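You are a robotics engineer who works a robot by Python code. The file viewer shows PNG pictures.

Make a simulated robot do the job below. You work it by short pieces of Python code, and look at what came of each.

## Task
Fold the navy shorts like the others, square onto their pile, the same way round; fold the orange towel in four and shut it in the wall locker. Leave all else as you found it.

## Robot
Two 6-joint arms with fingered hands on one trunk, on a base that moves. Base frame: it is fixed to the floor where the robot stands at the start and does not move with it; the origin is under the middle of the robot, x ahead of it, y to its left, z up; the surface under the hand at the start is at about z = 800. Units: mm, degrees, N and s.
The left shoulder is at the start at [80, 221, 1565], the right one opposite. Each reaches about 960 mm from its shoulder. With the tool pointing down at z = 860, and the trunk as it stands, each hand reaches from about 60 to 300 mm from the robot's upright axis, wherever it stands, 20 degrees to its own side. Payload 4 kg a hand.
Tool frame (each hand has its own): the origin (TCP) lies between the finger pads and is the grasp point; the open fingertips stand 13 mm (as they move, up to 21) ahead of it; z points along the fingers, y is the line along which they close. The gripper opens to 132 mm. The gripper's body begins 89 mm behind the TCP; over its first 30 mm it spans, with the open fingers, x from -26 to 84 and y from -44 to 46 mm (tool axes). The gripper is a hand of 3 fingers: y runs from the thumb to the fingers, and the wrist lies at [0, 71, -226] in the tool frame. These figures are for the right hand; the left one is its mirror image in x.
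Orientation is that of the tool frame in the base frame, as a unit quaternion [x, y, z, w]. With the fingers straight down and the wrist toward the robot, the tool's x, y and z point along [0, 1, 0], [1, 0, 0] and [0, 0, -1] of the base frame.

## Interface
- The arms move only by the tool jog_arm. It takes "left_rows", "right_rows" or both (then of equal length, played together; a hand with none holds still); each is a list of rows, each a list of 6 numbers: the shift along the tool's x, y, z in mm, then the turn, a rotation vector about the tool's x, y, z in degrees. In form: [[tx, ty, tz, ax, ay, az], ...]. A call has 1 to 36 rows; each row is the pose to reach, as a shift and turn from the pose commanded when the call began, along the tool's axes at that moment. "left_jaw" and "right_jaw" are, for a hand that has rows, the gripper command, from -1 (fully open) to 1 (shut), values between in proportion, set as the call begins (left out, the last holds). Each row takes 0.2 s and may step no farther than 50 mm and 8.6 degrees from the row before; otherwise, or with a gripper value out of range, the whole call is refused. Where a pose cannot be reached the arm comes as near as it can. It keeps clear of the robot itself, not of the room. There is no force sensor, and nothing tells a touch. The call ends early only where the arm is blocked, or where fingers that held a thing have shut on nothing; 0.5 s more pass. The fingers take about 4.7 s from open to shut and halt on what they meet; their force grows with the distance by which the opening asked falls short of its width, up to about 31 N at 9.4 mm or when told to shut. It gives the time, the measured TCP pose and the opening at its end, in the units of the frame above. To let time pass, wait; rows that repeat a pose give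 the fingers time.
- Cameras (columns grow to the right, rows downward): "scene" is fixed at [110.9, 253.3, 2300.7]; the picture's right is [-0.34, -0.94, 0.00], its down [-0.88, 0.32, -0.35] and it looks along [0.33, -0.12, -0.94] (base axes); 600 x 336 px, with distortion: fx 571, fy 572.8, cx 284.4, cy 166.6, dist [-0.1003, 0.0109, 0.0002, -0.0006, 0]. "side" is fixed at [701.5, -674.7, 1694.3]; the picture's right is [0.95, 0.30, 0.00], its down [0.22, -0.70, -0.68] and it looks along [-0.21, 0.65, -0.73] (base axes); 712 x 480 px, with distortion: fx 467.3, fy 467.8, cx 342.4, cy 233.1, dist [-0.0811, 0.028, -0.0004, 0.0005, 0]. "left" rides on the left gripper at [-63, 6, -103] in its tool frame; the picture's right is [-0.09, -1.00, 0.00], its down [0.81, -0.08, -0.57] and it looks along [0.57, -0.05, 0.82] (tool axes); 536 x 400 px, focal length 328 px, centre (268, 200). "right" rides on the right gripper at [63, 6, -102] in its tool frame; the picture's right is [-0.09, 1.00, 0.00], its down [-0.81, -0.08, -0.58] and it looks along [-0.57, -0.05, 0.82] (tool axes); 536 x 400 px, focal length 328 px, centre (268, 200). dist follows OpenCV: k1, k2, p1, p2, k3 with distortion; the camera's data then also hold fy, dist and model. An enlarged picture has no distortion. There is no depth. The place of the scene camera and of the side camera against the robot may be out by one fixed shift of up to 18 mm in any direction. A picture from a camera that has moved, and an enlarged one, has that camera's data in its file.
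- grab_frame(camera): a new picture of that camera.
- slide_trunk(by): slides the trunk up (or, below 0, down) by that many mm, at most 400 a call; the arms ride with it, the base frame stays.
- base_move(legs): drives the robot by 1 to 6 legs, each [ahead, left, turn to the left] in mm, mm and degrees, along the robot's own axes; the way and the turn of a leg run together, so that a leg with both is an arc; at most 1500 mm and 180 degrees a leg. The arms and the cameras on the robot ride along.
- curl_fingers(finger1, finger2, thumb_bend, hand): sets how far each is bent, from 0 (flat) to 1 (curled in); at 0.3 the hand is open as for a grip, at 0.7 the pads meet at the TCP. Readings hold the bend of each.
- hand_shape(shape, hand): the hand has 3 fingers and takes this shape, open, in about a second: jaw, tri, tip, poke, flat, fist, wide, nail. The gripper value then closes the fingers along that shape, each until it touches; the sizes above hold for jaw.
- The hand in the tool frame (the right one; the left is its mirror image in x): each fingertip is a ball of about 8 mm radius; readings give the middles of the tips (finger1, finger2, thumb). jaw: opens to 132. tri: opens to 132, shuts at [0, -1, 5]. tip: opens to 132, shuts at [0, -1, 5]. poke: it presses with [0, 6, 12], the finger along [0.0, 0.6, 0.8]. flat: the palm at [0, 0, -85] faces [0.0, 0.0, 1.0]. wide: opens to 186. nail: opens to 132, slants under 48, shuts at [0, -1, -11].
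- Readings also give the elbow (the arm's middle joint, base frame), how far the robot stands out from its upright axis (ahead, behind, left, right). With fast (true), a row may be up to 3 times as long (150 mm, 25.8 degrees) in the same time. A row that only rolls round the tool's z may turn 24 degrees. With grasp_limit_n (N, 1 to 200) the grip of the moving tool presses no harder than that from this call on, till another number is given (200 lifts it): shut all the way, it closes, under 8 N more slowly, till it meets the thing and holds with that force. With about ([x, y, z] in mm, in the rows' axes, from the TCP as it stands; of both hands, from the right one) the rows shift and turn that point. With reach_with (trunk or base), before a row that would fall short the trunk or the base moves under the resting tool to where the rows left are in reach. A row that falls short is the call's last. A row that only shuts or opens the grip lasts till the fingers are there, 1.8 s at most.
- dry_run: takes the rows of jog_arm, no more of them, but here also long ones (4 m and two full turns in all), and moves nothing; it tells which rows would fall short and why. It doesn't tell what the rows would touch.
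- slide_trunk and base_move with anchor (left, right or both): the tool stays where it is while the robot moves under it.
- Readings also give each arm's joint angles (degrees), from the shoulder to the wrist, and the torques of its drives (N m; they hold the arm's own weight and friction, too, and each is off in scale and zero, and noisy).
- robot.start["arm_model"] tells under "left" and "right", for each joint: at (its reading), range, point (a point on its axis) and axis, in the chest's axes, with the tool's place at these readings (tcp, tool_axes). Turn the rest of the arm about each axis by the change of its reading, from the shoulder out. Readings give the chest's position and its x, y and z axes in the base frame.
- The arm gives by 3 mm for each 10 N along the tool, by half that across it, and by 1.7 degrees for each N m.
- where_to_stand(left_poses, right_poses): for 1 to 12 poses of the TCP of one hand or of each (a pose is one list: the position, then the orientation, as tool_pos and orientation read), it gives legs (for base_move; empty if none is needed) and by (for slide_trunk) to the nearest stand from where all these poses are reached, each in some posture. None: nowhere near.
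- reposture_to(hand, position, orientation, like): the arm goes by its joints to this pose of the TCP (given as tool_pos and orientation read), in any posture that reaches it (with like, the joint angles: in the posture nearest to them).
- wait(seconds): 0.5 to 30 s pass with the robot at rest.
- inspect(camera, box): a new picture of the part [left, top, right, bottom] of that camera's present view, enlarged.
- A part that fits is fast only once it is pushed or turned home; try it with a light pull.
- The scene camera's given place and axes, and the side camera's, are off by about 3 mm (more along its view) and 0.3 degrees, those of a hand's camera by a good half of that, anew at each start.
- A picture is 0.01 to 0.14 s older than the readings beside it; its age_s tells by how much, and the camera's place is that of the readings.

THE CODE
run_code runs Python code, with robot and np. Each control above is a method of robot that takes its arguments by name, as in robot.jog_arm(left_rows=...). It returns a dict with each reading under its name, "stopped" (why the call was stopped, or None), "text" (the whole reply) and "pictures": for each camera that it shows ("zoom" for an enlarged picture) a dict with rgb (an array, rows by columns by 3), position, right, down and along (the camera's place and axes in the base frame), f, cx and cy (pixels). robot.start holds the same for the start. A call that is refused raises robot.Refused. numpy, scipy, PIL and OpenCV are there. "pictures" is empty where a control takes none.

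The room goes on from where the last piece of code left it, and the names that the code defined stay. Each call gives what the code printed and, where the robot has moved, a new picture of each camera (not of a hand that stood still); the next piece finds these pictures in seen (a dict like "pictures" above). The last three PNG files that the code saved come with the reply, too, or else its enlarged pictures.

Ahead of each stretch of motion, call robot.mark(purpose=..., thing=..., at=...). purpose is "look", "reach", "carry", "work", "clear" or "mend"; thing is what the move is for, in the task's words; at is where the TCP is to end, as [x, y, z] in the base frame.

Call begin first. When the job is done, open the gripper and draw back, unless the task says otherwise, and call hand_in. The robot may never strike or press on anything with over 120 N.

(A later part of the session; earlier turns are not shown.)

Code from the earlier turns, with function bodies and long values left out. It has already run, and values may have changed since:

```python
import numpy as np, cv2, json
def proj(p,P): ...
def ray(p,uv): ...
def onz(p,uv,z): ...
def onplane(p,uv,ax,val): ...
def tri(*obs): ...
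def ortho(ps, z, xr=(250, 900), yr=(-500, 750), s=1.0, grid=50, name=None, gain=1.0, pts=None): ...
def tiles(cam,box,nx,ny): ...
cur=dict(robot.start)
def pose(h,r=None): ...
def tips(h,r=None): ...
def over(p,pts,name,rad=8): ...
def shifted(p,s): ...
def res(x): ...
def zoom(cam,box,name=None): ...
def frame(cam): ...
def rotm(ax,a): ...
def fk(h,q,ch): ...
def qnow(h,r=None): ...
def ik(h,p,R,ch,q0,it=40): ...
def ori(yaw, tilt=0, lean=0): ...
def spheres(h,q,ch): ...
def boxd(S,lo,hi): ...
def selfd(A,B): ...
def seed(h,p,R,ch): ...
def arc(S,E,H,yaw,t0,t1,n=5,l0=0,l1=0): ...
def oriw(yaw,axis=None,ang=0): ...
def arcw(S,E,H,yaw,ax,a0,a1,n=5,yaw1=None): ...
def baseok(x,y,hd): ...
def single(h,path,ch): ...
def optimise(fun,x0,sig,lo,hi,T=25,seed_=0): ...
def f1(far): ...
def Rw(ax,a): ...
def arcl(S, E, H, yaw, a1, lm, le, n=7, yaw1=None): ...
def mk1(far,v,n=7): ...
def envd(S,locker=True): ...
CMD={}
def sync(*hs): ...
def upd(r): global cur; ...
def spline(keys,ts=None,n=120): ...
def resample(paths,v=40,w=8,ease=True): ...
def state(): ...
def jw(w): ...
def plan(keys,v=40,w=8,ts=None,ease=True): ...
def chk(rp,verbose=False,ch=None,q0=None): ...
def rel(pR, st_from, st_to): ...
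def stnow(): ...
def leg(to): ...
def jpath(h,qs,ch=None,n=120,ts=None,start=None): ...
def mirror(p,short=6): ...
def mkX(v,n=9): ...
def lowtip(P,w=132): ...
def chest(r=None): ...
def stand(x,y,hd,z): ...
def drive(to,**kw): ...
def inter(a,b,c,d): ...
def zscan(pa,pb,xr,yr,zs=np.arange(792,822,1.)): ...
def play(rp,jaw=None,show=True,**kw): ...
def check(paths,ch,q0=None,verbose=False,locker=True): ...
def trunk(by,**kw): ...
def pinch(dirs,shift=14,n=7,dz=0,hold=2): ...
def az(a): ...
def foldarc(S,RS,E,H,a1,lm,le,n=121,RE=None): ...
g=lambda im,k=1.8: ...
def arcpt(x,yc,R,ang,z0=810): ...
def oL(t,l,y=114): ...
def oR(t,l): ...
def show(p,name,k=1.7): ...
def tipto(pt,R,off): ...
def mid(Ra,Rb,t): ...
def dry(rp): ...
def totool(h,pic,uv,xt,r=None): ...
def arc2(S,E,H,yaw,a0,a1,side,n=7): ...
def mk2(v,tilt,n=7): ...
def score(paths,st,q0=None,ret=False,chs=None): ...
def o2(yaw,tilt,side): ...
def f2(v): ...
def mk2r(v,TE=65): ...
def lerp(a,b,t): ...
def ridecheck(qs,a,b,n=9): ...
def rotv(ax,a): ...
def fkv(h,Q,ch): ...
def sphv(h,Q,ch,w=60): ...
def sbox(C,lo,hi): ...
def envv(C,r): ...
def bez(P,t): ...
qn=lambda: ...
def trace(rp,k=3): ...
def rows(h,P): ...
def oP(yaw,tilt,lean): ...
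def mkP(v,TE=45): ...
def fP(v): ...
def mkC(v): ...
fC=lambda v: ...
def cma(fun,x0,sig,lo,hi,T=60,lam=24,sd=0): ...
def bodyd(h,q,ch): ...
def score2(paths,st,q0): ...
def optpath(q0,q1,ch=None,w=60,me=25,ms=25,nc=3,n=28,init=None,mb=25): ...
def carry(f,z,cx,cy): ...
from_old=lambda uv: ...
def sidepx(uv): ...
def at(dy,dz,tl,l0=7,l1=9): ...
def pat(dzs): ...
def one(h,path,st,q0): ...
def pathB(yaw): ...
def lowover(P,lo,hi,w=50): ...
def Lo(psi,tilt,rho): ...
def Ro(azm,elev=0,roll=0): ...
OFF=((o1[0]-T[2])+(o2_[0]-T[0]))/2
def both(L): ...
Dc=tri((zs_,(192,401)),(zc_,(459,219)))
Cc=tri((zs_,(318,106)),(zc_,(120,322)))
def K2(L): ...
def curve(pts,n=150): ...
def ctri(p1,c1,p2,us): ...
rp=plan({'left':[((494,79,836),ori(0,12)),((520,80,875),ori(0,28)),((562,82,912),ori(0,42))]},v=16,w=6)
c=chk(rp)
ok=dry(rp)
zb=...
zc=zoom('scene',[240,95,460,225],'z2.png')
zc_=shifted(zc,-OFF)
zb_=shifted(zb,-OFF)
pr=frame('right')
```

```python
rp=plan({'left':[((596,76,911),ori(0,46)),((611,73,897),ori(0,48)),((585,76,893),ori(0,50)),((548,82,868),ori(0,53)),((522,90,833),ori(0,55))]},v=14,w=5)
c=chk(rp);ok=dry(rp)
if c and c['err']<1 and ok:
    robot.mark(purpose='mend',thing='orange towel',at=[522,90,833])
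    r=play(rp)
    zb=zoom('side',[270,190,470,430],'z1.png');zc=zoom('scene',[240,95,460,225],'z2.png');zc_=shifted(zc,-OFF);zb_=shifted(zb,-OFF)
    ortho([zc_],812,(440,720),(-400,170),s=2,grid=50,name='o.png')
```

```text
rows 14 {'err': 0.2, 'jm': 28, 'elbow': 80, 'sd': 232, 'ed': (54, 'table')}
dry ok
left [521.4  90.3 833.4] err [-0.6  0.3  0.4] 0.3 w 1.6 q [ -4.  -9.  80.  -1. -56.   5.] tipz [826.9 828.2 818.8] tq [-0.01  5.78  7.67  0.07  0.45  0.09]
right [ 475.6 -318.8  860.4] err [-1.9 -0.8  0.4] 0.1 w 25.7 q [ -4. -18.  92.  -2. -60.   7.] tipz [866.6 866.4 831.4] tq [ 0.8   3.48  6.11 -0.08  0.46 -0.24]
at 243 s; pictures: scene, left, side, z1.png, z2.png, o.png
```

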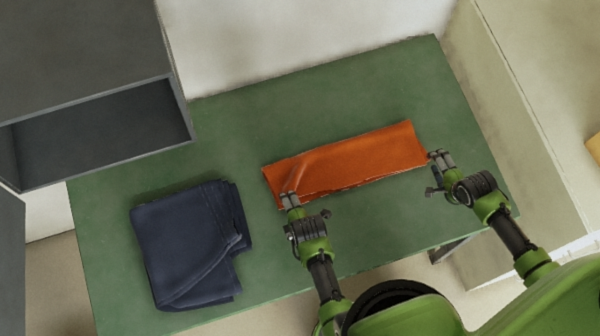

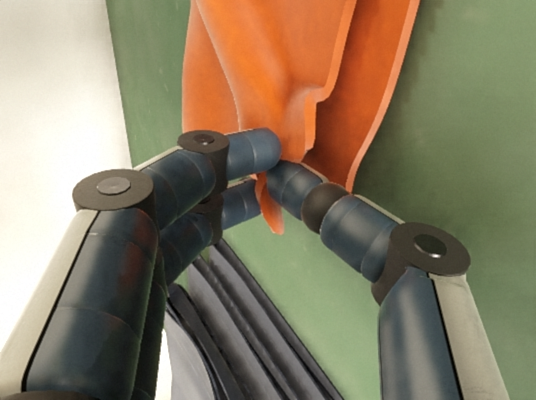

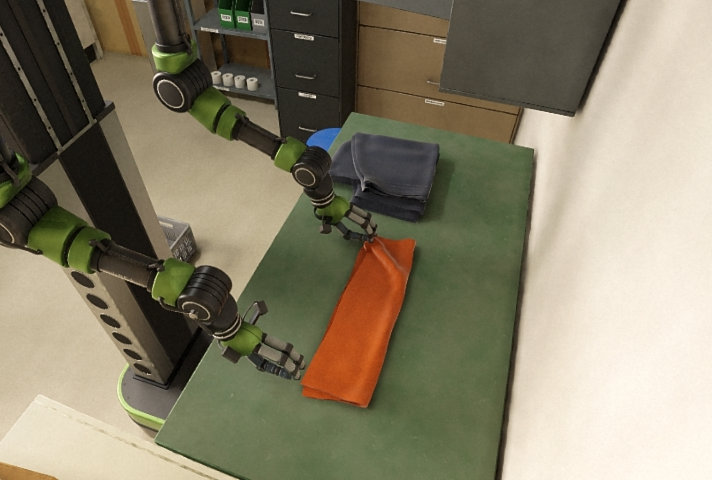

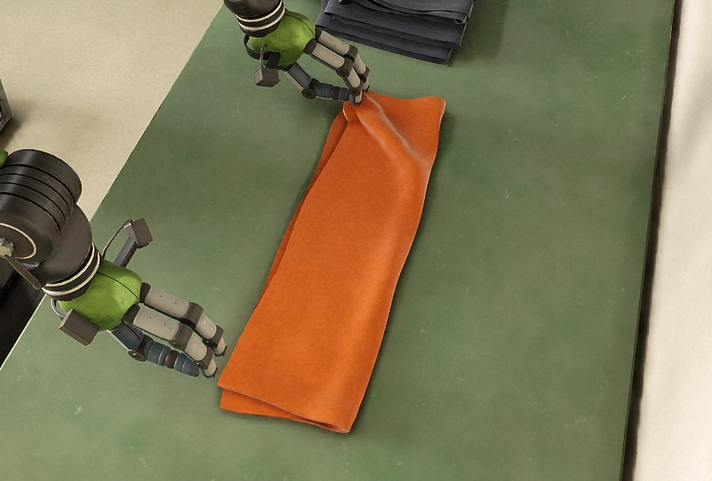

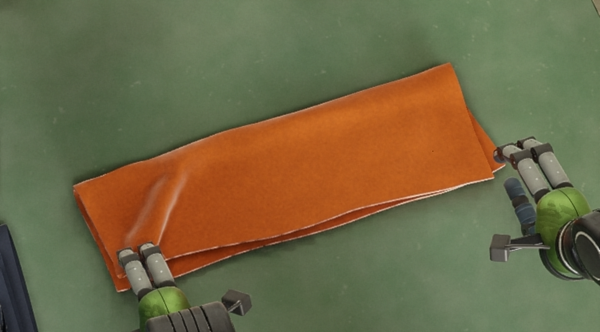

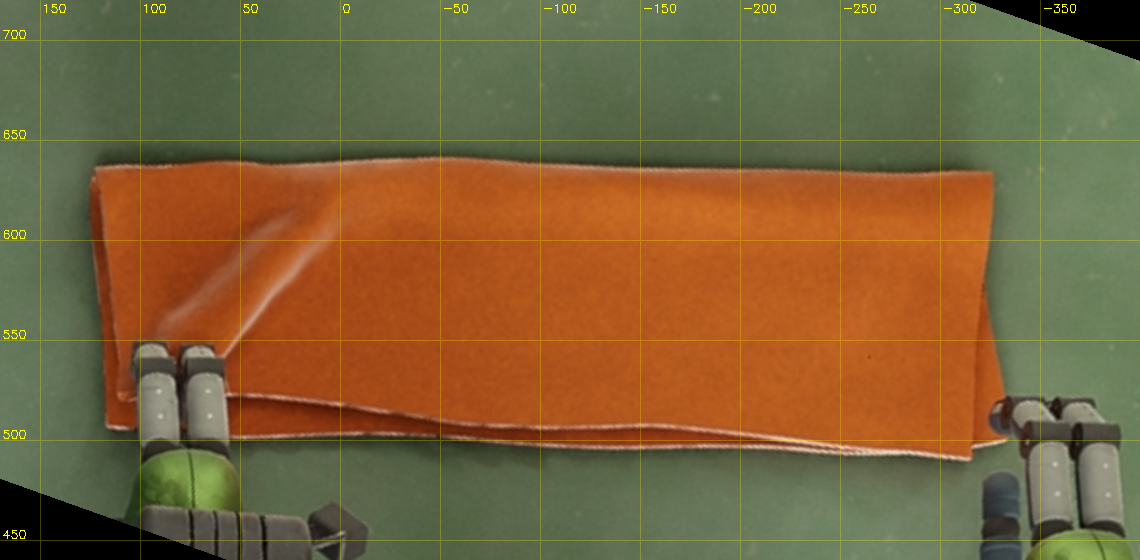

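```python
R55=ori(0,55)
rp=plan({'left':[((514,99,832),R55)]},v=4,w=5)
if dry(rp):
    robot.mark(purpose='mend',thing='orange towel',at=[514,99,832])
    r=play(rp,show=False)
    p=CMD['left'][0]
    robot.mark(purpose='clear',thing='orange towel',at=[514,99,843])
    r=play({'left':[(p+[0,0,dz],R55) for dz in (0,1,2,4,6,8,10,11,11)]},jaw={'left':jw(34)})
    zb=zoom('side',[330,205,430,290],'z1.png');zc=zoom('scene',[240,95,460,225],'z2.png');zc_=shifted(zc,-OFF)
    ortho([zc_],812,(440,720),(-400,170),s=2,grid=50,name='o.png')
```

```text
dry ok
left [513.7  99.1 843.5] err [-0.3  0.1  0.5] 0.1 w 36.5 q [ -3. -11.  84.  -1. -58.   3.] tipz [853.3 853.1 811.9] tq [0.19 4.91 6.62 0.12 0.6  0.05]
right [ 475.5 -318.7  860.5] err [-2.  -0.7  0.5] 0.1 w 25.7 q [ -4. -18.  92.  -2. -60.   7.] tipz [866.7 866.5 831.5] tq [ 0.61  3.59  5.9  -0.06  0.45 -0.26]
at 247 s; pictures: scene, left, side, z1.png, z2.png, o.png
```

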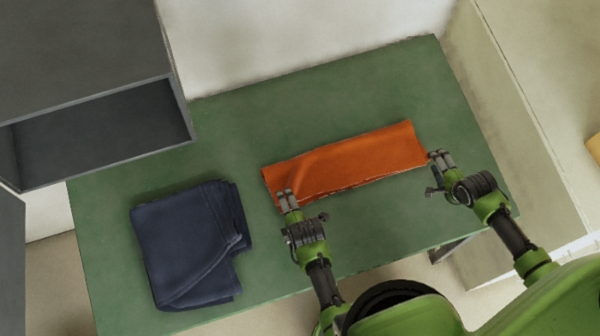

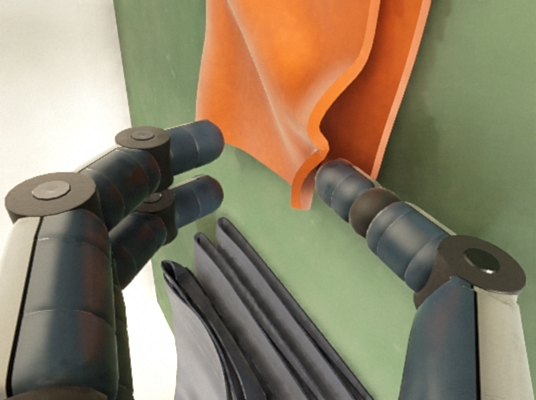

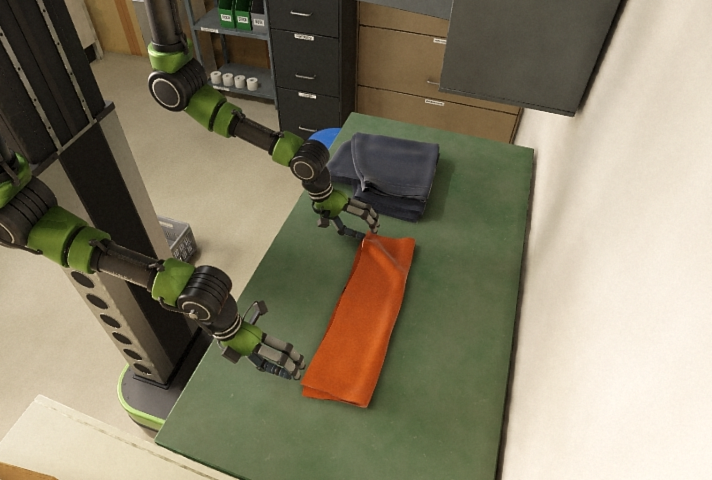

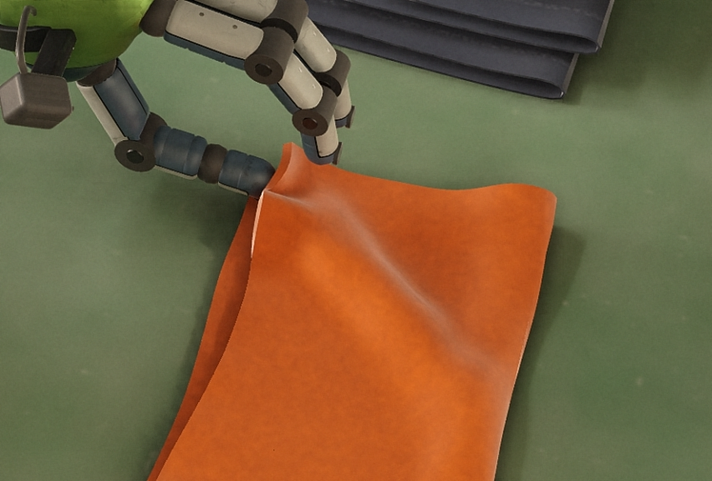

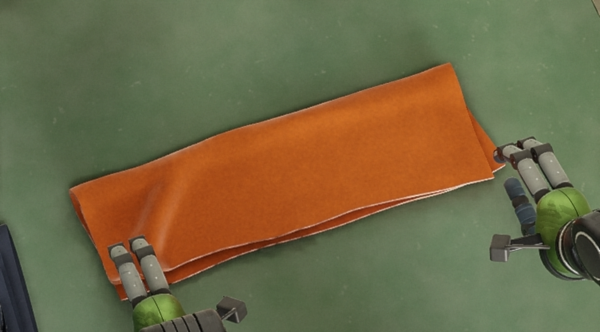

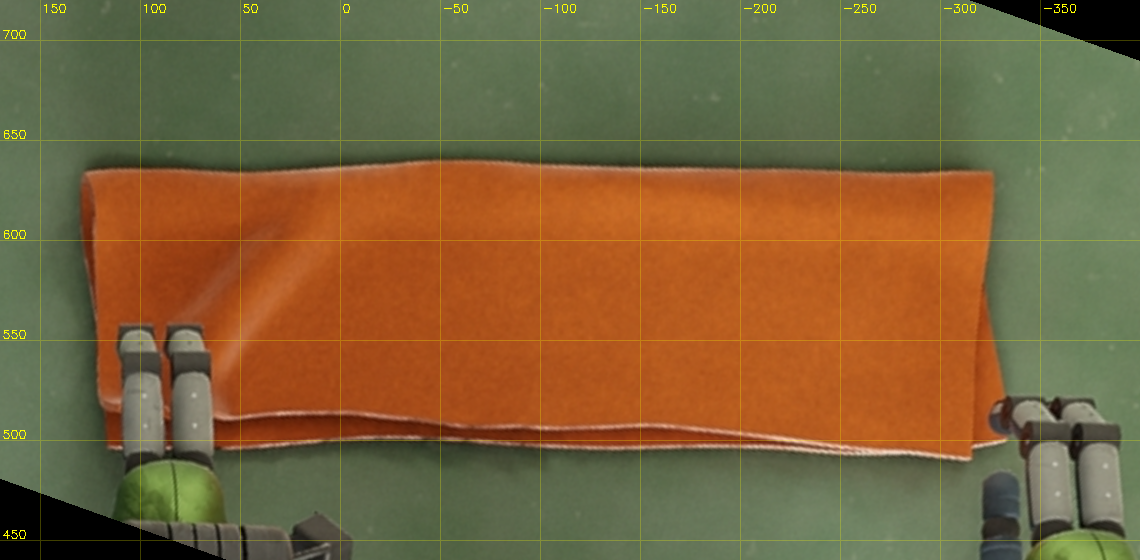

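```python
rp=plan({'left':[((490,99,845),R55)]},v=7,w=5)
if dry(rp):
    robot.mark(purpose='clear',thing='orange towel',at=[490,99,845])
    r=play(rp)
    zb=zoom('side',[330,205,430,290],'z1.png');zc=zoom('scene',[240,95,460,225],'z2.png');zc_=shifted(zc,-OFF)
    ortho([zc_],812,(440,720),(-400,170),s=2,grid=50,name='o.png')
```

```text
dry ok
left [489.6  99.5 845.5] err [-0.4  0.5  0.5] 0.1 w 35.8 q [ -3. -15.  87.  -1. -57.   3.] tipz [855.3 855.1 814.2] tq [0.59 4.06 6.91 0.11 0.81 0.04]
right [ 475.3 -318.8  860.6] err [-2.2 -0.8  0.6] 0.1 w 25.7 q [ -4. -18.  92.  -2. -60.   7.] tipz [866.8 866.6 831.6] tq [ 0.69  3.62  6.08 -0.08  0.45 -0.23]
at 248 s; pictures: scene, left, side, z1.png, z2.png, o.png
```

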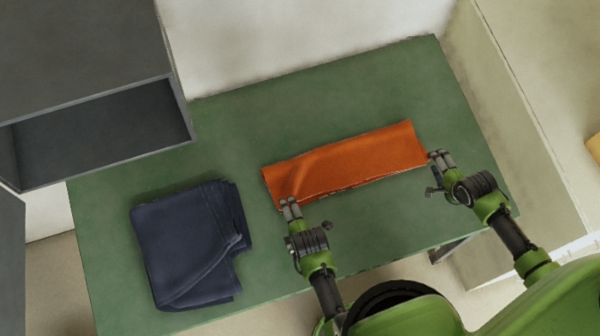

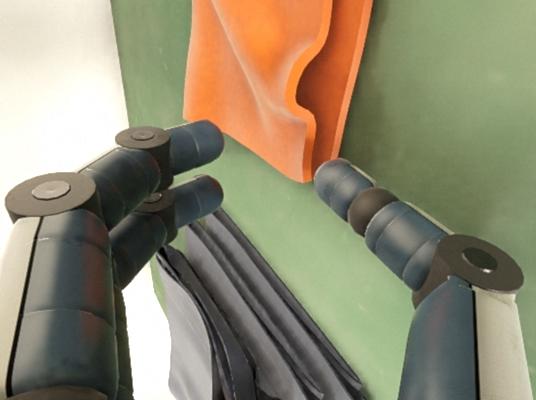

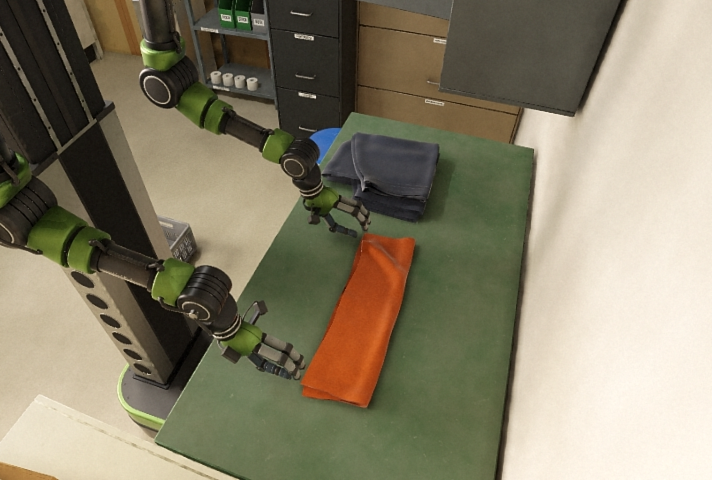

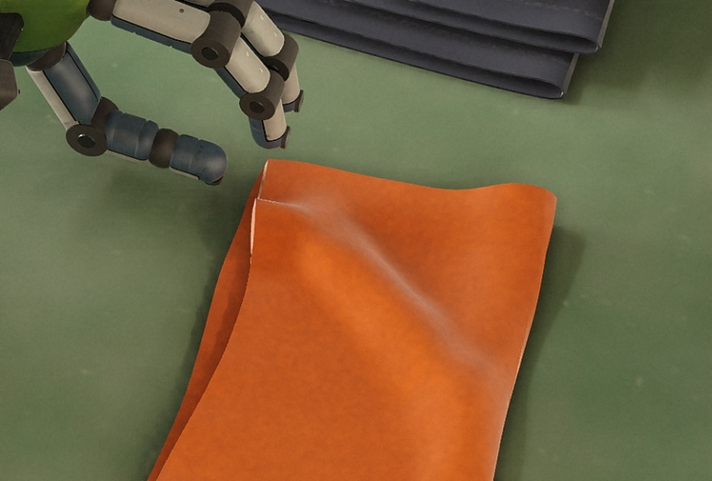

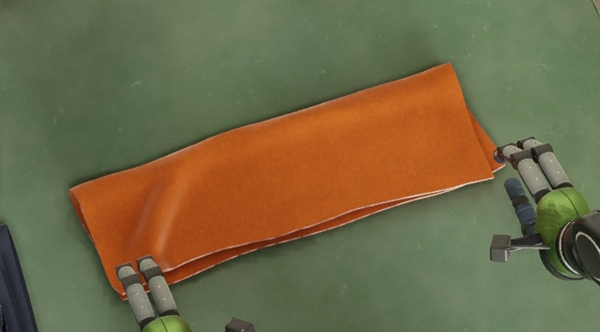

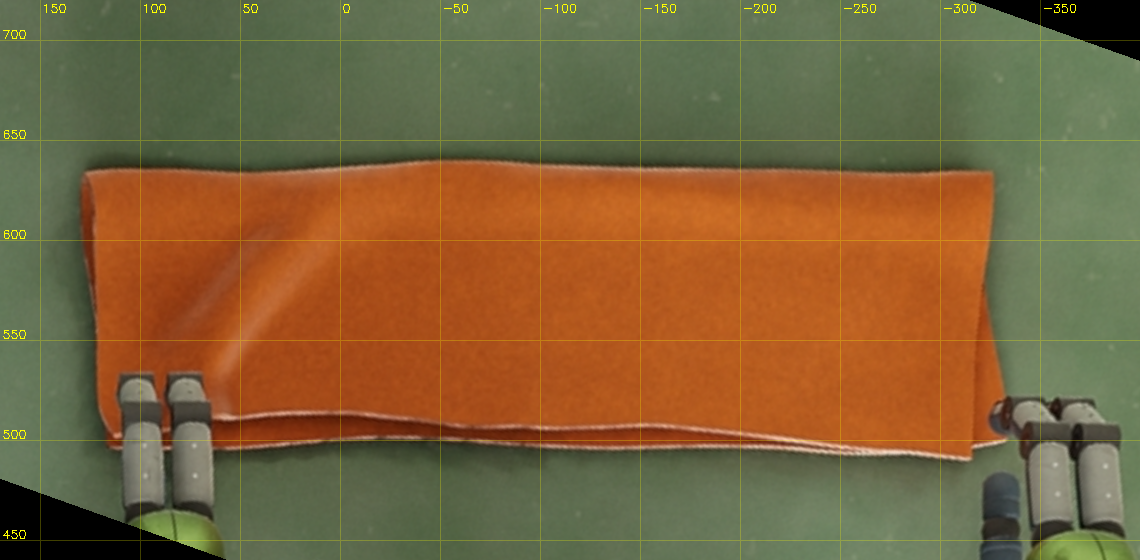

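```python
PS=[((567,-305,865),ori(-90,0)),((567,-303,815),ori(-90,-9)),((567,-288,815),ori(-90,-5)),((567,-270,900),ori(-90,15)),((567,-200,985),ori(-90,33)),((567,-100,1015),ori(-90,42)),((567,20,960),ori(-90,48)),((567,100,848),ori(-90,52)),((567,135,868),ori(-90,52))]
for st in [(120,120,0,1545),(140,130,0,1545),(120,160,0,1545),(140,170,0,1545),(100,170,0,1545),(160,150,0,1545),(100,130,0,1500),(120,100,8,1545)]:
    c_=stand(*st);o=[];q=[20,20,60,30,-90,60]
    for p,R in PS:
        q,er=ik('right',np.array(p,float),R,c_,q);o.append((int(q[2]),int(q[4]),round(er)))
    print(st,o,round(baseok(*st[:3])))
```

```text
(120, 120, 0, 1545) [(66, -104, 0), (38, -97, 0), (49, -96, 0), (86, -100, 0), (105, -104, 0), (106, -107, 0), (84, -98, 0), (35, -71, 0), (32, -73, 0)] 222
(140, 130, 0, 1545) [(68, -105, 0), (42, -99, 0), (52, -99, 0), (89, -102, 0), (108, -104, 0), (109, -107, 0), (89, -99, 0), (45, -75, 0), (43, -77, 0)] 209
(120, 160, 0, 1545) [(59, -104, 0), (19, -92, 0), (39, -95, 0), (83, -102, 0), (104, -105, 0), (107, -107, 0), (88, -98, 0), (46, -75, 0), (45, -78, 0)] 183
(140, 170, 0, 1545) [(62, -106, 0), (27, -96, 0), (42, -98, 0), (85, -103, 0), (107, -105, 0), (111, -107, 0), (93, -99, 0), (54, -78, 0), (53, -80, 0)] 169
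(100, 170, 0, 1545) [(53, -102, 0), (22, -95, 185), (25, -90, 0), (78, -101, 0), (101, -104, 0), (104, -106, 0), (86, -97, 0), (43, -73, 0), (42, -76, 0)] 178
(160, 150, 0, 1545) [(69, -107, 0), (42, -101, 0), (52, -101, 0), (90, -103, 0), (111, -105, 0), (113, -107, 0), (94, -99, 0), (54, -78, 0), (53, -81, 0)] 186
(100, 130, 0, 1500) [(71, -109, 0), (48, -104, 0), (56, -103, 0), (90, -107, 0), (108, -111, 0), (109, -114, 0), (89, -104, 0), (50, -82, 0), (47, -84, 0)] 217
(120, 100, 8, 1545) [(72, -106, 0), (49, -101, 0), (57, -99, 0), (91, -101, 0), (110, -104, 0), (110, -107, 0), (88, -99, 0), (43, -75, 0), (40, -77, 0)] 214
at 248 s; pictures: none, as the robot has not moved
```

```python
ST2=[130,130,0,stnow()[3]];c2=stand(*ST2)
LW=(np.array([560.,510,1000]),ori(30,55));LWpre=rel(LW,stnow(),ST2);print(LWpre[0])
HOV=(np.array([567.,-305,866]),ori(-90,0))
K={'left':[((470,135,895),ori(6,55)),((452,200,955),ori(18,55)),LWpre],'right':[((492,-318,875),ori(-25,40)),((530,-312,878),ori(-60,18)),HOV]}
rp=plan(K,v=30,w=8)
c=chk(rp,True);ok=dry(rp)
qL=c['Q'][-1]['left']
ridecheck({'left':qL},stnow(),ST2)
q=[20,20,60,30,-90,60]
for p,R in PS:
    q,er=ik('right',np.array(p,float),R,c2,q);S=spheres('right',q,c2)
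    print(q.round(),round(er),round(envd(S)[0]),envd(S)[1],round(selfd(spheres('left',qL,c2),S)))
```

```text
[ 436.93664229  274.1926816  1000.        ]
0 l [487. 102. 852.] [ -3. -15.  89.  -1. -59.   4.] 0.1 72 table | 0 r [ 478. -318.  863.] [ -5. -17.  93.  -2. -64.  11.] 0.0 87 table | self 239
1 l [481. 112. 866.] [ -2. -17.  93.  -1. -61.   4.] 0.0 87 table | 1 r [ 482. -318.  869.] [ -7. -14.  94.  -3. -71.  20.] 0.0 100 table | self 240
2 l [475. 123. 880.] [ -0. -19.  97.  -1. -63.   4.] 0.0 101 table | 2 r [ 486. -318.  873.] [ -8. -11.  93.  -2. -78.  27.] 0.0 110 table | self 246
3 l [471. 134. 893.] [  1. -20. 100.  -1. -65.   4.] 0.0 114 table | 3 r [ 491. -318.  875.] [ -9.  -8.  92.  -0. -83.  33.] 0.0 118 table | self 256
4 l [467. 144. 905.] [  3. -21. 103.  -1. -67.   5.] 0.0 126 table | 4 r [ 497. -318.  876.] [ -8.  -5.  90.   2. -88.  39.] 0.0 124 table | self 269
5 l [463. 155. 917.] [  4. -22. 105.  -2. -69.   6.] 0.0 138 table | 5 r [ 503. -317.  877.] [ -7.  -1.  87.   6. -91.  44.] 0.0 130 table | self 285
6 l [460. 167. 928.] [  6. -22. 107.  -2. -70.   6.] 0.0 149 table | 6 r [ 511. -316.  877.] [ -6.   2.  84.   9. -94.  50.] 0.0 135 table | self 293
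7 l [457. 180. 939.] [  8. -23. 109.  -2. -72.   7.] 0.0 159 table | 7 r [ 518. -314.  878.] [ -5.   5.  81.  13. -95.  55.] 0.0 139 table | self 298
8 l [454. 192. 949.] [  9. -23. 111.  -2. -74.   7.] 0.0 170 table | 8 r [ 526. -313.  878.] [ -3.   8.  77.  17. -96.  60.] 0.0 142 table | self 302
9 l [451. 206. 959.] [ 11. -23. 113.  -2. -75.   8.] 0.0 180 table | 9 r [ 533. -311.  878.] [ -2.  11.  74.  21. -95.  65.] 0.0 145 table | self 302
10 l [447. 220. 969.] [ 13. -23. 115.  -2. -77.   8.] 0.0 190 table | 10 r [ 541. -310.  877.] [  0.  13.  71.  26. -94.  69.] 0.0 146 table | self 302
11 l [444. 237. 980.] [ 16. -23. 116.  -2. -79.   8.] 0.0 200 table | 11 r [ 549. -309.  874.] [  2.  15.  68.  30. -91.  72.] 0.0 145 table | self 302
12 l [441. 254. 989.] [ 18. -22. 118.  -2. -81.   9.] 0.0 210 table | 12 r [ 557. -307.  871.] [  4.  16.  64.  35. -88.  75.] 0.0 135 cab | self 302
13 l [438. 268. 997.] [ 21. -22. 119.  -2. -82.   9.] 0.0 213 locker | 13 r [ 564. -306.  867.] [  5.  17.  61.  38. -86.  77.] 0.0 122 cab | self 302
14 l [ 437.  274. 1000.] [ 21. -22. 119.  -2. -83.   9.] 0.1 212 locker | 14 r [ 567. -305.  866.] [  6.  18.  60.  40. -85.  78.] 0.1 116 cab | self 302
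rows 15 {'err': 0.1, 'jm': 19, 'elbow': 60, 'sd': 239, 'ed': (72, 'table')}
dry ok
[(212, 'locker', 122), (199, 'locker', 137), (186, 'locker', 155), (172, 'locker', 175), (159, 'locker', 198), (146, 'locker', 222), (133, 'locker', 248), (121, 'locker', 235), (110, 'locker', 210)]
[  38.   13.   67.   32. -105.   53.] 0 116 cab 302
[ 41.  24.  40.  35. -99.  43.] 0 73 cab 302
[ 39.  18.  50.  34. -98.  47.] 0 87 table 302
[  27.    3.   88.   23. -102.   65.] 0 168 table 296
[   7.   -3.  107.    7. -105.   85.] 0 238 table 262
[ -15.   -1.  108.   -2. -107.  104.] 0 207 locker 256
[-34.   7.  88.  -7. -99. 123.] 0 70 locker 199
[-43.  24.  42.  -9. -75. 136.] 0 67 locker 98
[-46.  28.  40.  -9. -76. 138.] 0 45 locker 63
at 248 s; pictures: scene, side
```

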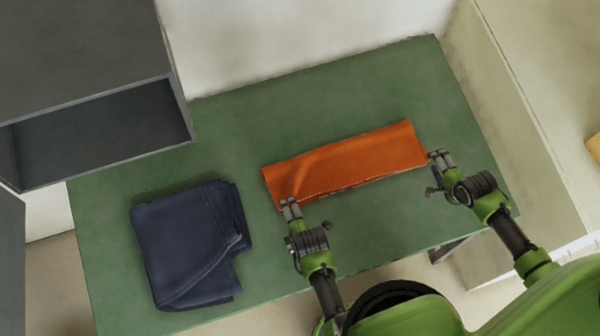

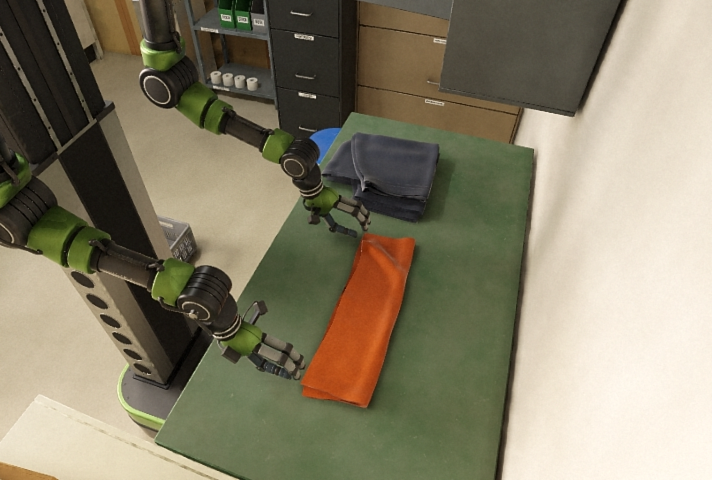

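```python
if c['err']<1 and ok:
    robot.mark(purpose='reach',thing='orange towel',at=[567,-305,866])
    r=play(rp,jaw={'right':jw(45)})
    if r['ok']:
        r=drive([130,130,0],anchor='right');print(r['stopped'])
        zs=zoom('side',[270,200,470,430],'z1.png')
```

```text
left [ 435.9  274.2 1000.6] err [-1.   0.   0.6] 0.4 w 35.8 q [ 22. -22. 119.  -2. -83.   8.] tipz [1010.3 1010.1  969.4] tq [ 0.51  2.81  7.63 -0.04  0.62  0.13]
right [ 564.9 -306.   866.4] err [-2.1 -1.   0.4] 0.2 w 45.4 q [  6.  17.  61.  40. -85.  78.] tipz [852.6 853.4 854.4] tq [ 1.17 15.4   5.43  0.53  0.03 -0.3 ]
[121.2, 238.3, -0.4] -> [130.5, 131.5, 0.2] [131.4, 129.9, 1544.6]
left [ 555.9  513.6 1000.6] err [0. 0. 0.] 0.0 w 35.8 q [ 22. -22. 119.  -2. -83.   8.] tipz [1010.3 1010.1  969.4] tq [-0.01  2.98  6.97  0.07  0.69  0.05]
right [ 567.2 -301.8  866.6] err [0. 0. 0.] 0.0 w 45.4 q [  39.   13.   67.   31. -105.   53.] tipz [852.8 853.6 854.6] tq [ 0.61 13.93  5.18  0.32 -0.18 -0.26]
None
at 258 s; pictures: scene, right, left, side, z1.png
```

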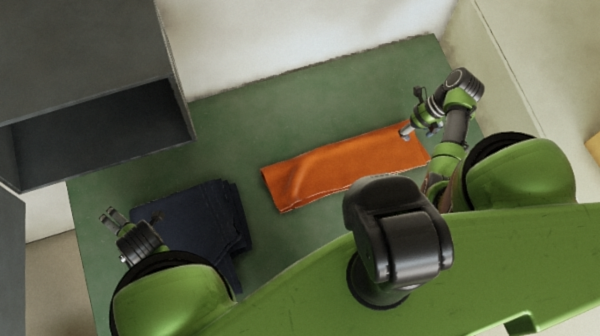

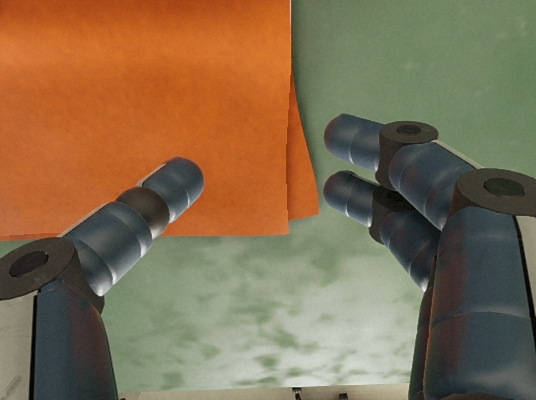

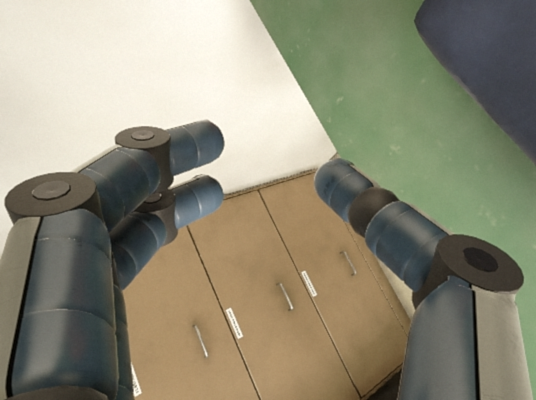

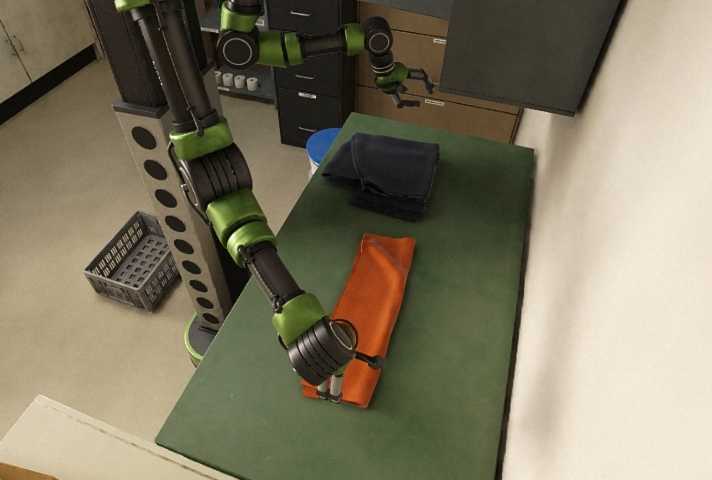

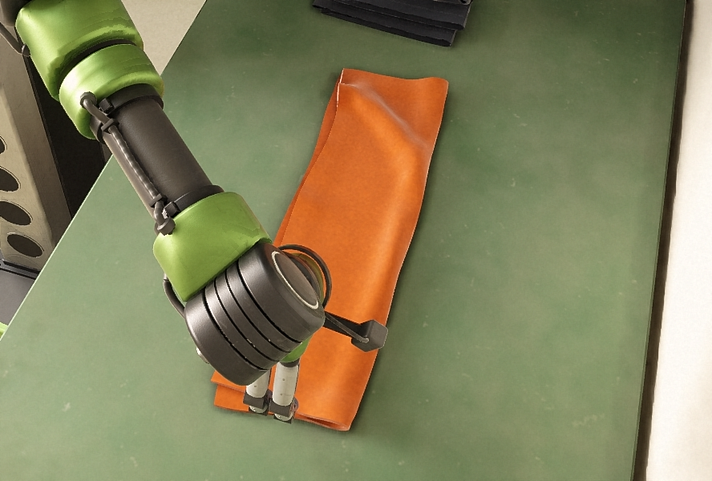

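```python
pr=frame('right')
ortho([pr],811,(470,660),(-370,-230),s=4,grid=20,name='o.png')
Dn=onz(pr,(318,214),807);An=onz(pr,(288,234),812)
print('D',Dn.round(1),'A',An.round(1),'cross',onz(pr,(290,75),809).round(1))
zc=zoom('scene',[240,95,460,225],'z2.png');zs=zoom('side',[285,360,385,430],'z1.png')
print('D side',onz(zs,(0,0),807))
print(tips('right'))
```

```text
D [ 503.9 -327.2  807. ] A [ 493.5 -307.7  812. ] cross [ 589.2 -314.   809. ]
D side [ 431.86852556 -270.56467631  807.        ]
[[ 578.44142127 -331.35531716  860.84468284]
 [ 555.34059088 -331.94771882  861.55228118]
 [ 567.68999128 -270.29782002  862.60217998]]
at 258 s; pictures: o.png, z2.png, z1.png
```

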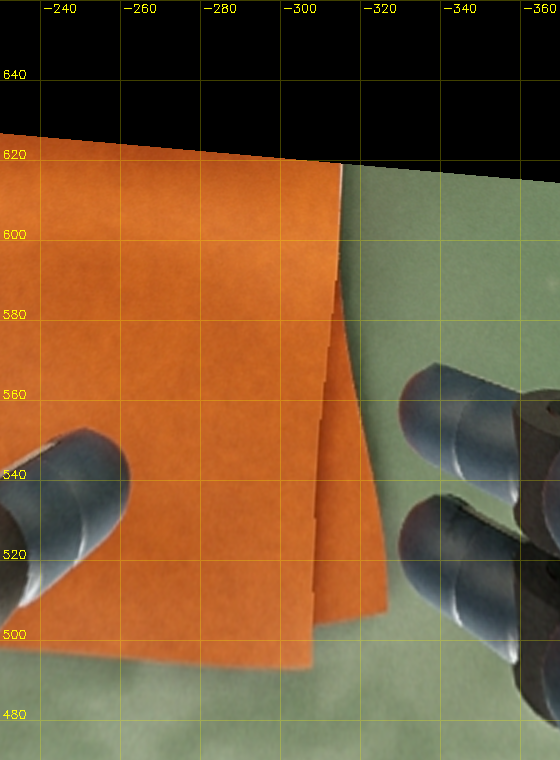

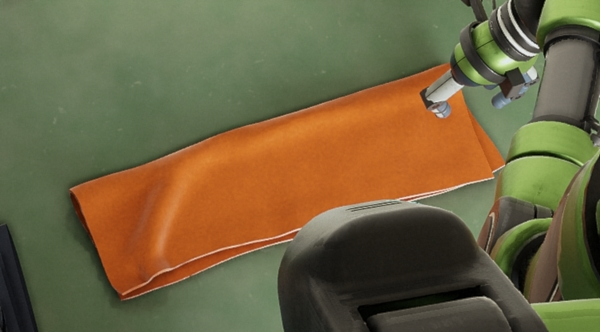

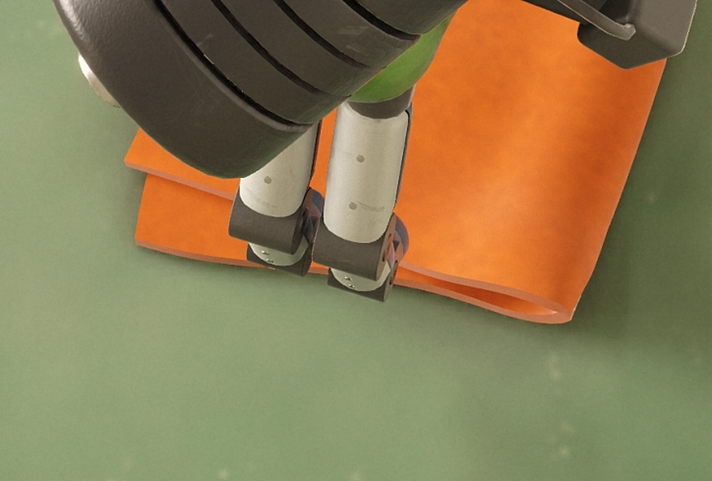

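```python
OFF=np.array([-3,-2.4,4.6])
RE=ori(-90,-7.5)
rp=plan({'right':[((571,-301,838),ori(-90,-6)),((571.5,-301,826),RE),((571.5,-301,816.5),RE)]},v=10,w=5)
c=chk(rp);ok=dry(rp)
if c and c['err']<1 and ok:
    robot.mark(purpose='reach',thing='orange towel',at=[571.5,-301,816.5])
    r=play(rp);print(tips('right'))
    zs=zoom('side',[285,360,385,430],'z1.png')
```

```text
rows 7 {'err': 0.1, 'jm': 10, 'elbow': 40, 'sd': 302, 'ed': (80, 'cab')}
dry ok
left [ 555.9  513.8 1000.5] err [ 0.   0.2 -0.1] 0.0 w 35.8 q [ 22. -22. 119.  -2. -83.   8.] tipz [1010.2 1010.   969.3] tq [-0.06  3.05  6.75 -0.07  0.71  0.07]
right [ 571.7 -301.3  817.8] err [ 0.2 -0.3  1.3] 0.3 w 45.4 q [ 41.  23.  41.  34. -98.  44.] tipz [800.2 801.  809.9] tq [ 0.11 14.89  3.62  0.29 -0.13 -0.38]
[[ 582.66785887 -329.95933077  808.24181861]
 [ 559.56742192 -330.46816984  809.02341654]
 [ 572.42280111 -269.54965269  817.85480905]]
at 259 s; pictures: scene, right, side, z1.png
```

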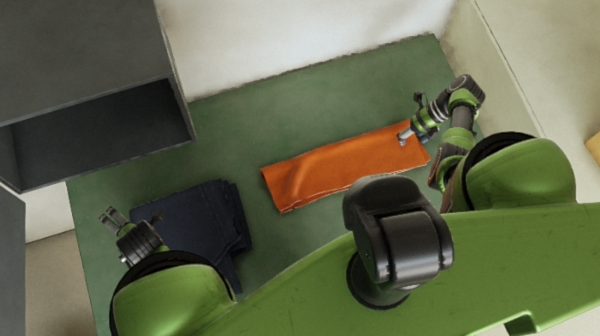

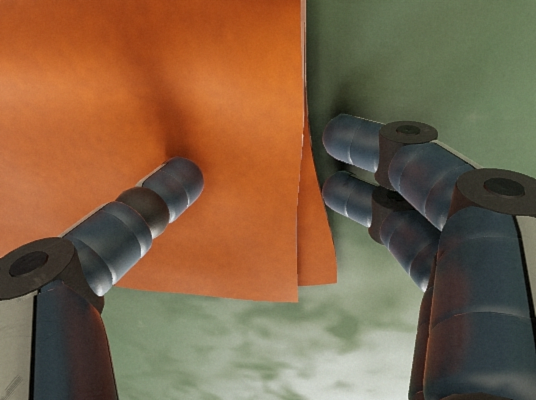

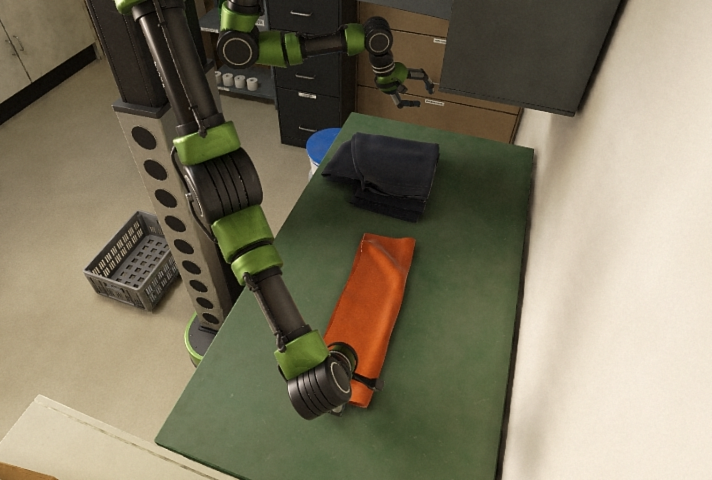

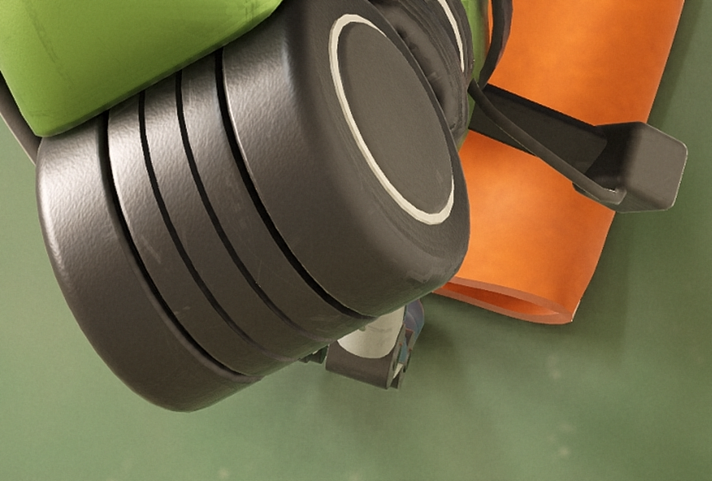

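```python
p=CMD['right'][0]
rows_=[(p+np.array([0,14*min(1,(i+1)/8),-2.2*min(1,(i+1)/2)]),ori(-90,-7.5-4*min(1,(i+1)/8))) for i in range(11)]
rp={'right':rows_}
if dry(rp):
    robot.mark(purpose='reach',thing='orange towel',at=[571.5,-287,814.3])
    r=play(rp,jaw={'right':1});print(cur['right_fingertips'])
    zr=zoom('right',[170,60,390,290],'z2.png')
```

```text
dry ok
left [ 556.1  513.7 1000.6] err [0.2 0.1 0. ] 0.0 w 35.8 q [ 22. -22. 119.  -2. -83.   8.] tipz [1010.3 1010.1  969.4] tq [0.05 2.21 7.37 0.04 0.63 0.05]
right [ 572.8 -288.1  816.4] err [ 1.3 -1.1  2.1] 0.3 w 0.7 q [ 41.  25.  36.  37. -98.  42.] tipz [801.1 800.3 807.2] tq [ 0.21 13.83  2.67  0.21 -0.29 -0.25]
[[11.4, 7.1, 6.0], [-12.2, 5.2, 7.2], [-0.2, -17.3, 4.7]]
at 263 s; pictures: scene, right, side, z2.png
```

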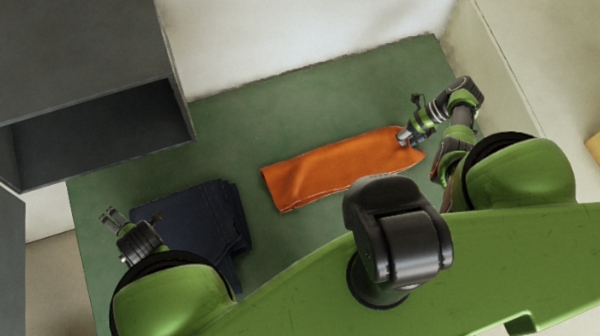

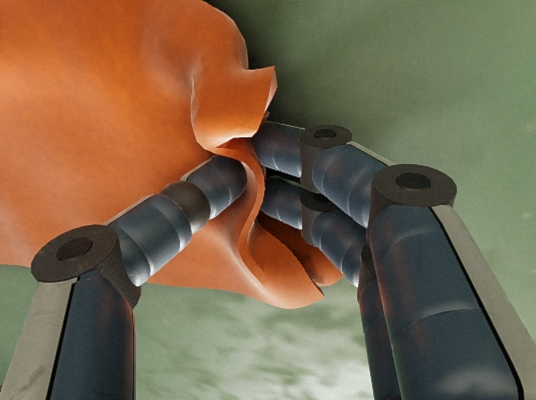

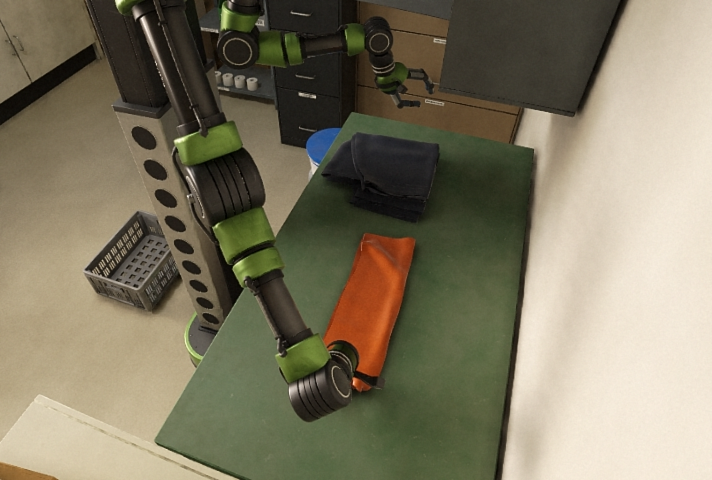

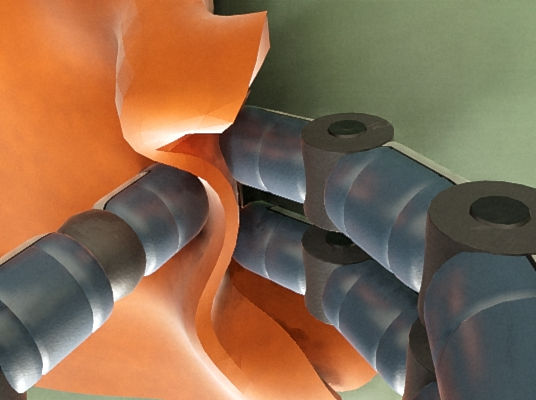

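```python
rp=plan({'right':[((571.5,-283,838),ori(-90,-5)),((571,-262,888),ori(-90,12)),((571,-225,940),ori(-90,26))]},v=16,w=6)
c=chk(rp);ok=dry(rp)
if c and c['err']<1 and ok:
    robot.mark(purpose='work',thing='orange towel',at=[571,-225,940])
    r=play(rp);print(cur['right_fingertips'])
    zs=zoom('side',[285,210,465,420],'z1.png');zc=zoom('scene',[250,90,460,220],'z2.png')
```

```text
rows 11 {'err': 0.1, 'jm': 13, 'elbow': 43, 'sd': 270, 'ed': (88, 'cab')}
dry ok
left [ 556.5  514.2 1000.2] err [ 0.6  0.6 -0.4] 0.0 w 35.8 q [ 22. -22. 119.  -2. -83.   8.] tipz [1009.9 1009.7  969. ] tq [0.02 3.11 6.92 0.03 0.54 0.03]
right [ 571.4 -224.3  940.2] err [0.4 0.7 0.2] 0.3 w 2.5 q [  16.   -1.   98.   14. -101.   77.] tipz [929.1 928.  923.4] tq [ 0.37  9.71  6.37 -0.05 -0.09 -0.21]
[[12.5, 3.9, 5.3], [-12.8, 3.9, 6.6], [0.8, -13.7, 3.1]]
at 265 s; pictures: scene, right, side, z1.png, z2.png
```

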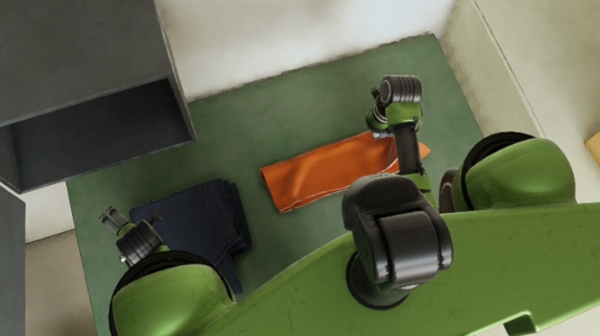

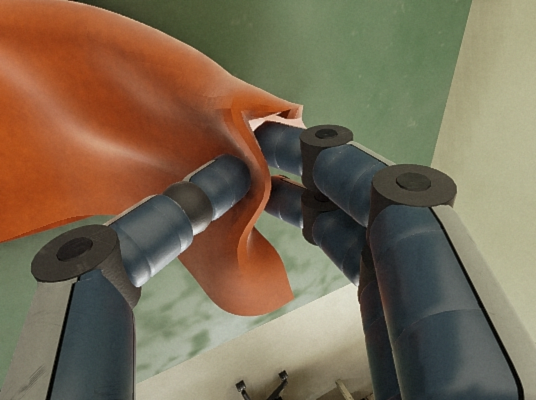

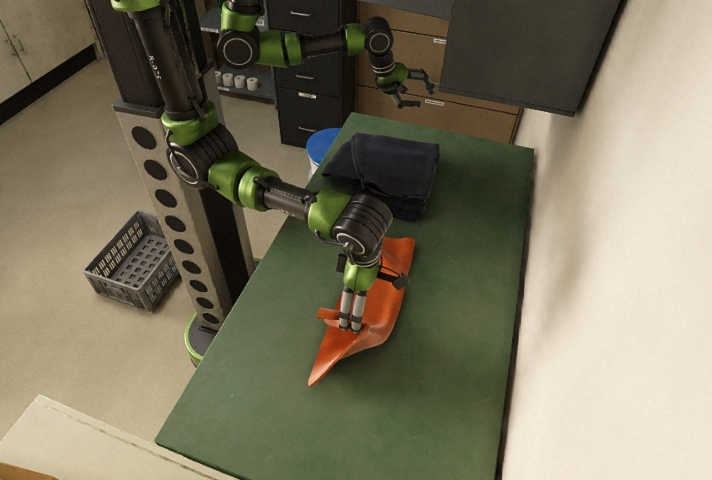

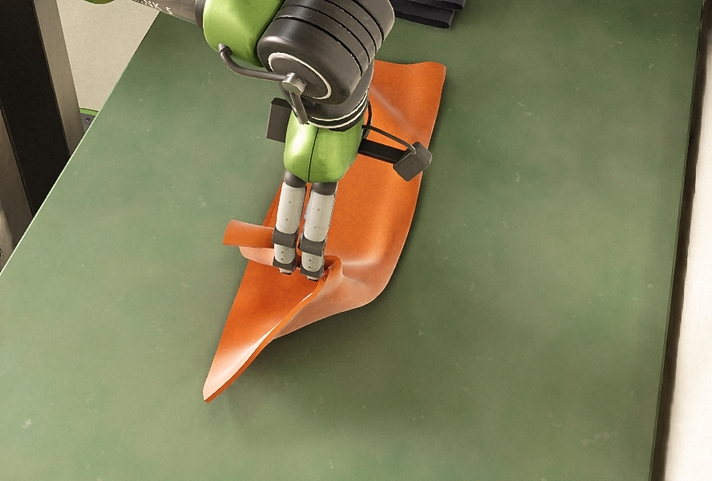

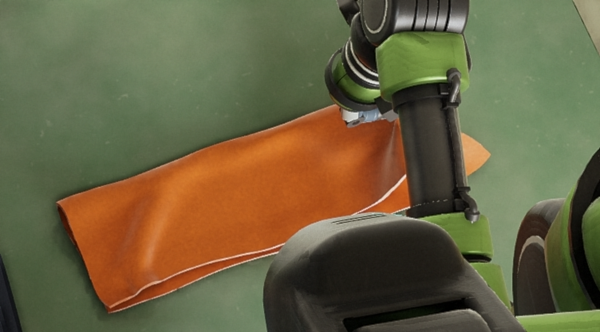

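```python
zs=zoom('side',[295,270,425,400],'z1.png');zc=zoom('scene',[350,105,445,185],'z2.png');pr=frame('right')
print(pose('right')[0])
```

```text
[ 571.4 -224.3  940.2]
at 265 s; pictures: z1.png, z2.png
```

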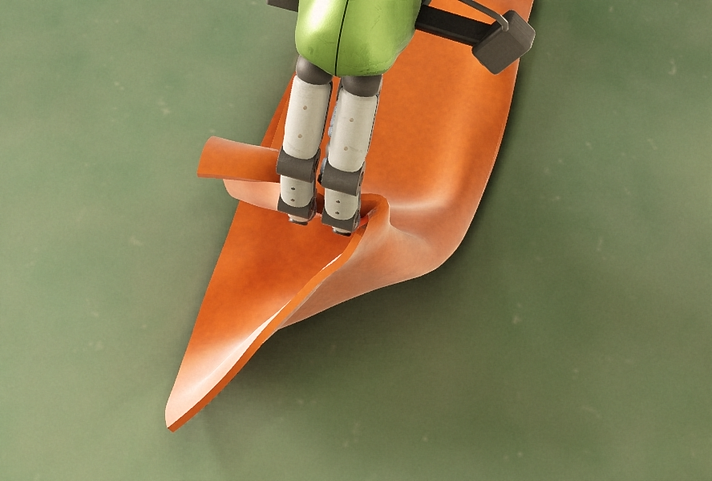

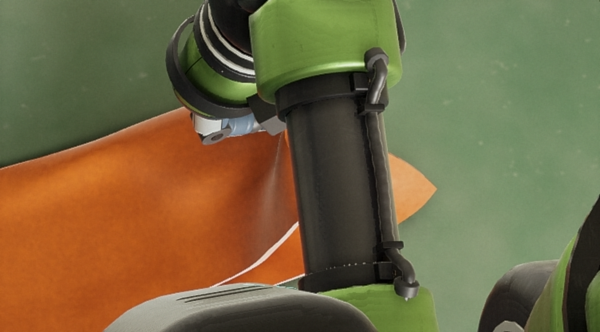

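```python
zs_,zc_=shifted(zs,-OFF),shifted(zc,-OFF)
print('D',tri((zs_,(172,430)),(zc_,(437,189))))
print('A',tri((zs_,(197,176)),(pr,(292,299))))
for b in ctri(zs_,[(172,430),(230,378),(280,320),(345,255),(380,205)],pr,[(303,108),(270,103),(235,105)]):print(b)
for n,u,z in [('near edge',(205,295),806),('near edge2',(235,215),806),('crease bend',(440,265),815),('crease2',(490,150),812)]:print(n,onz(zs_,u,z).round())
```

```text
D (array([ 519.9, -323.1,  843.3]), [0.4, 0.4])
A (array([ 504.4, -230.3,  942.1]), [1.6, 1.6])
(array([ 601.1, -231.2,  954.9]), [0.4, 0.4])
(array([ 600.1, -225.9,  944. ]), [1.1, 1.1])
(array([ 597.8, -218.9,  931.1]), [0.8, 0.8])
near edge [ 502. -225.  806.]
near edge2 [ 502. -170.  806.]
crease bend [ 627. -171.  815.]
crease2 [637. -83. 812.]
at 265 s; pictures: none, as the robot has not moved
```

```python
rp=plan({'right':[((571,-264,890),ori(-90,12)),((571,-289,846),ori(-90,-3)),((571,-299,824),ori(-90,-9))]},v=15,w=6)
c=chk(rp);ok=dry(rp)
if c and c['err']<1 and ok:
    robot.mark(purpose='mend',thing='orange towel',at=[571,-299,824])
    r=play(rp);print(cur['right_fingertips'])
    zs=zoom('side',[285,330,405,430],'z1.png');zc=zoom('scene',[250,90,460,220],'z2.png');zr=zoom('right',[150,40,410,330],'z3.png')
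```

```text
rows 11 {'err': 0.2, 'jm': 12, 'elbow': 42, 'sd': 272, 'ed': (77, 'cab')}
dry ok
left [ 556.3  513.5 1000.5] err [ 0.4 -0.1 -0.1] 0.0 w 35.8 q [ 22. -22. 119.  -2. -83.   8.] tipz [1010.2 1010.   969.3] tq [0.36 2.2  6.96 0.05 0.6  0.03]
right [ 571.5 -298.7  824.1] err [0.5 0.3 0.1] 0.3 w 2.5 q [  41.   23.   42.   35. -100.   44.] tipz [810.2 809.  815.2] tq [ 0.39 15.42  4.92  0.46 -0.47 -0.21]
[[12.5, 3.9, 5.3], [-12.8, 3.9, 6.6], [0.8, -13.7, 3.1]]
at 269 s; pictures: scene, right, side, z1.png, z2.png, z3.png
```

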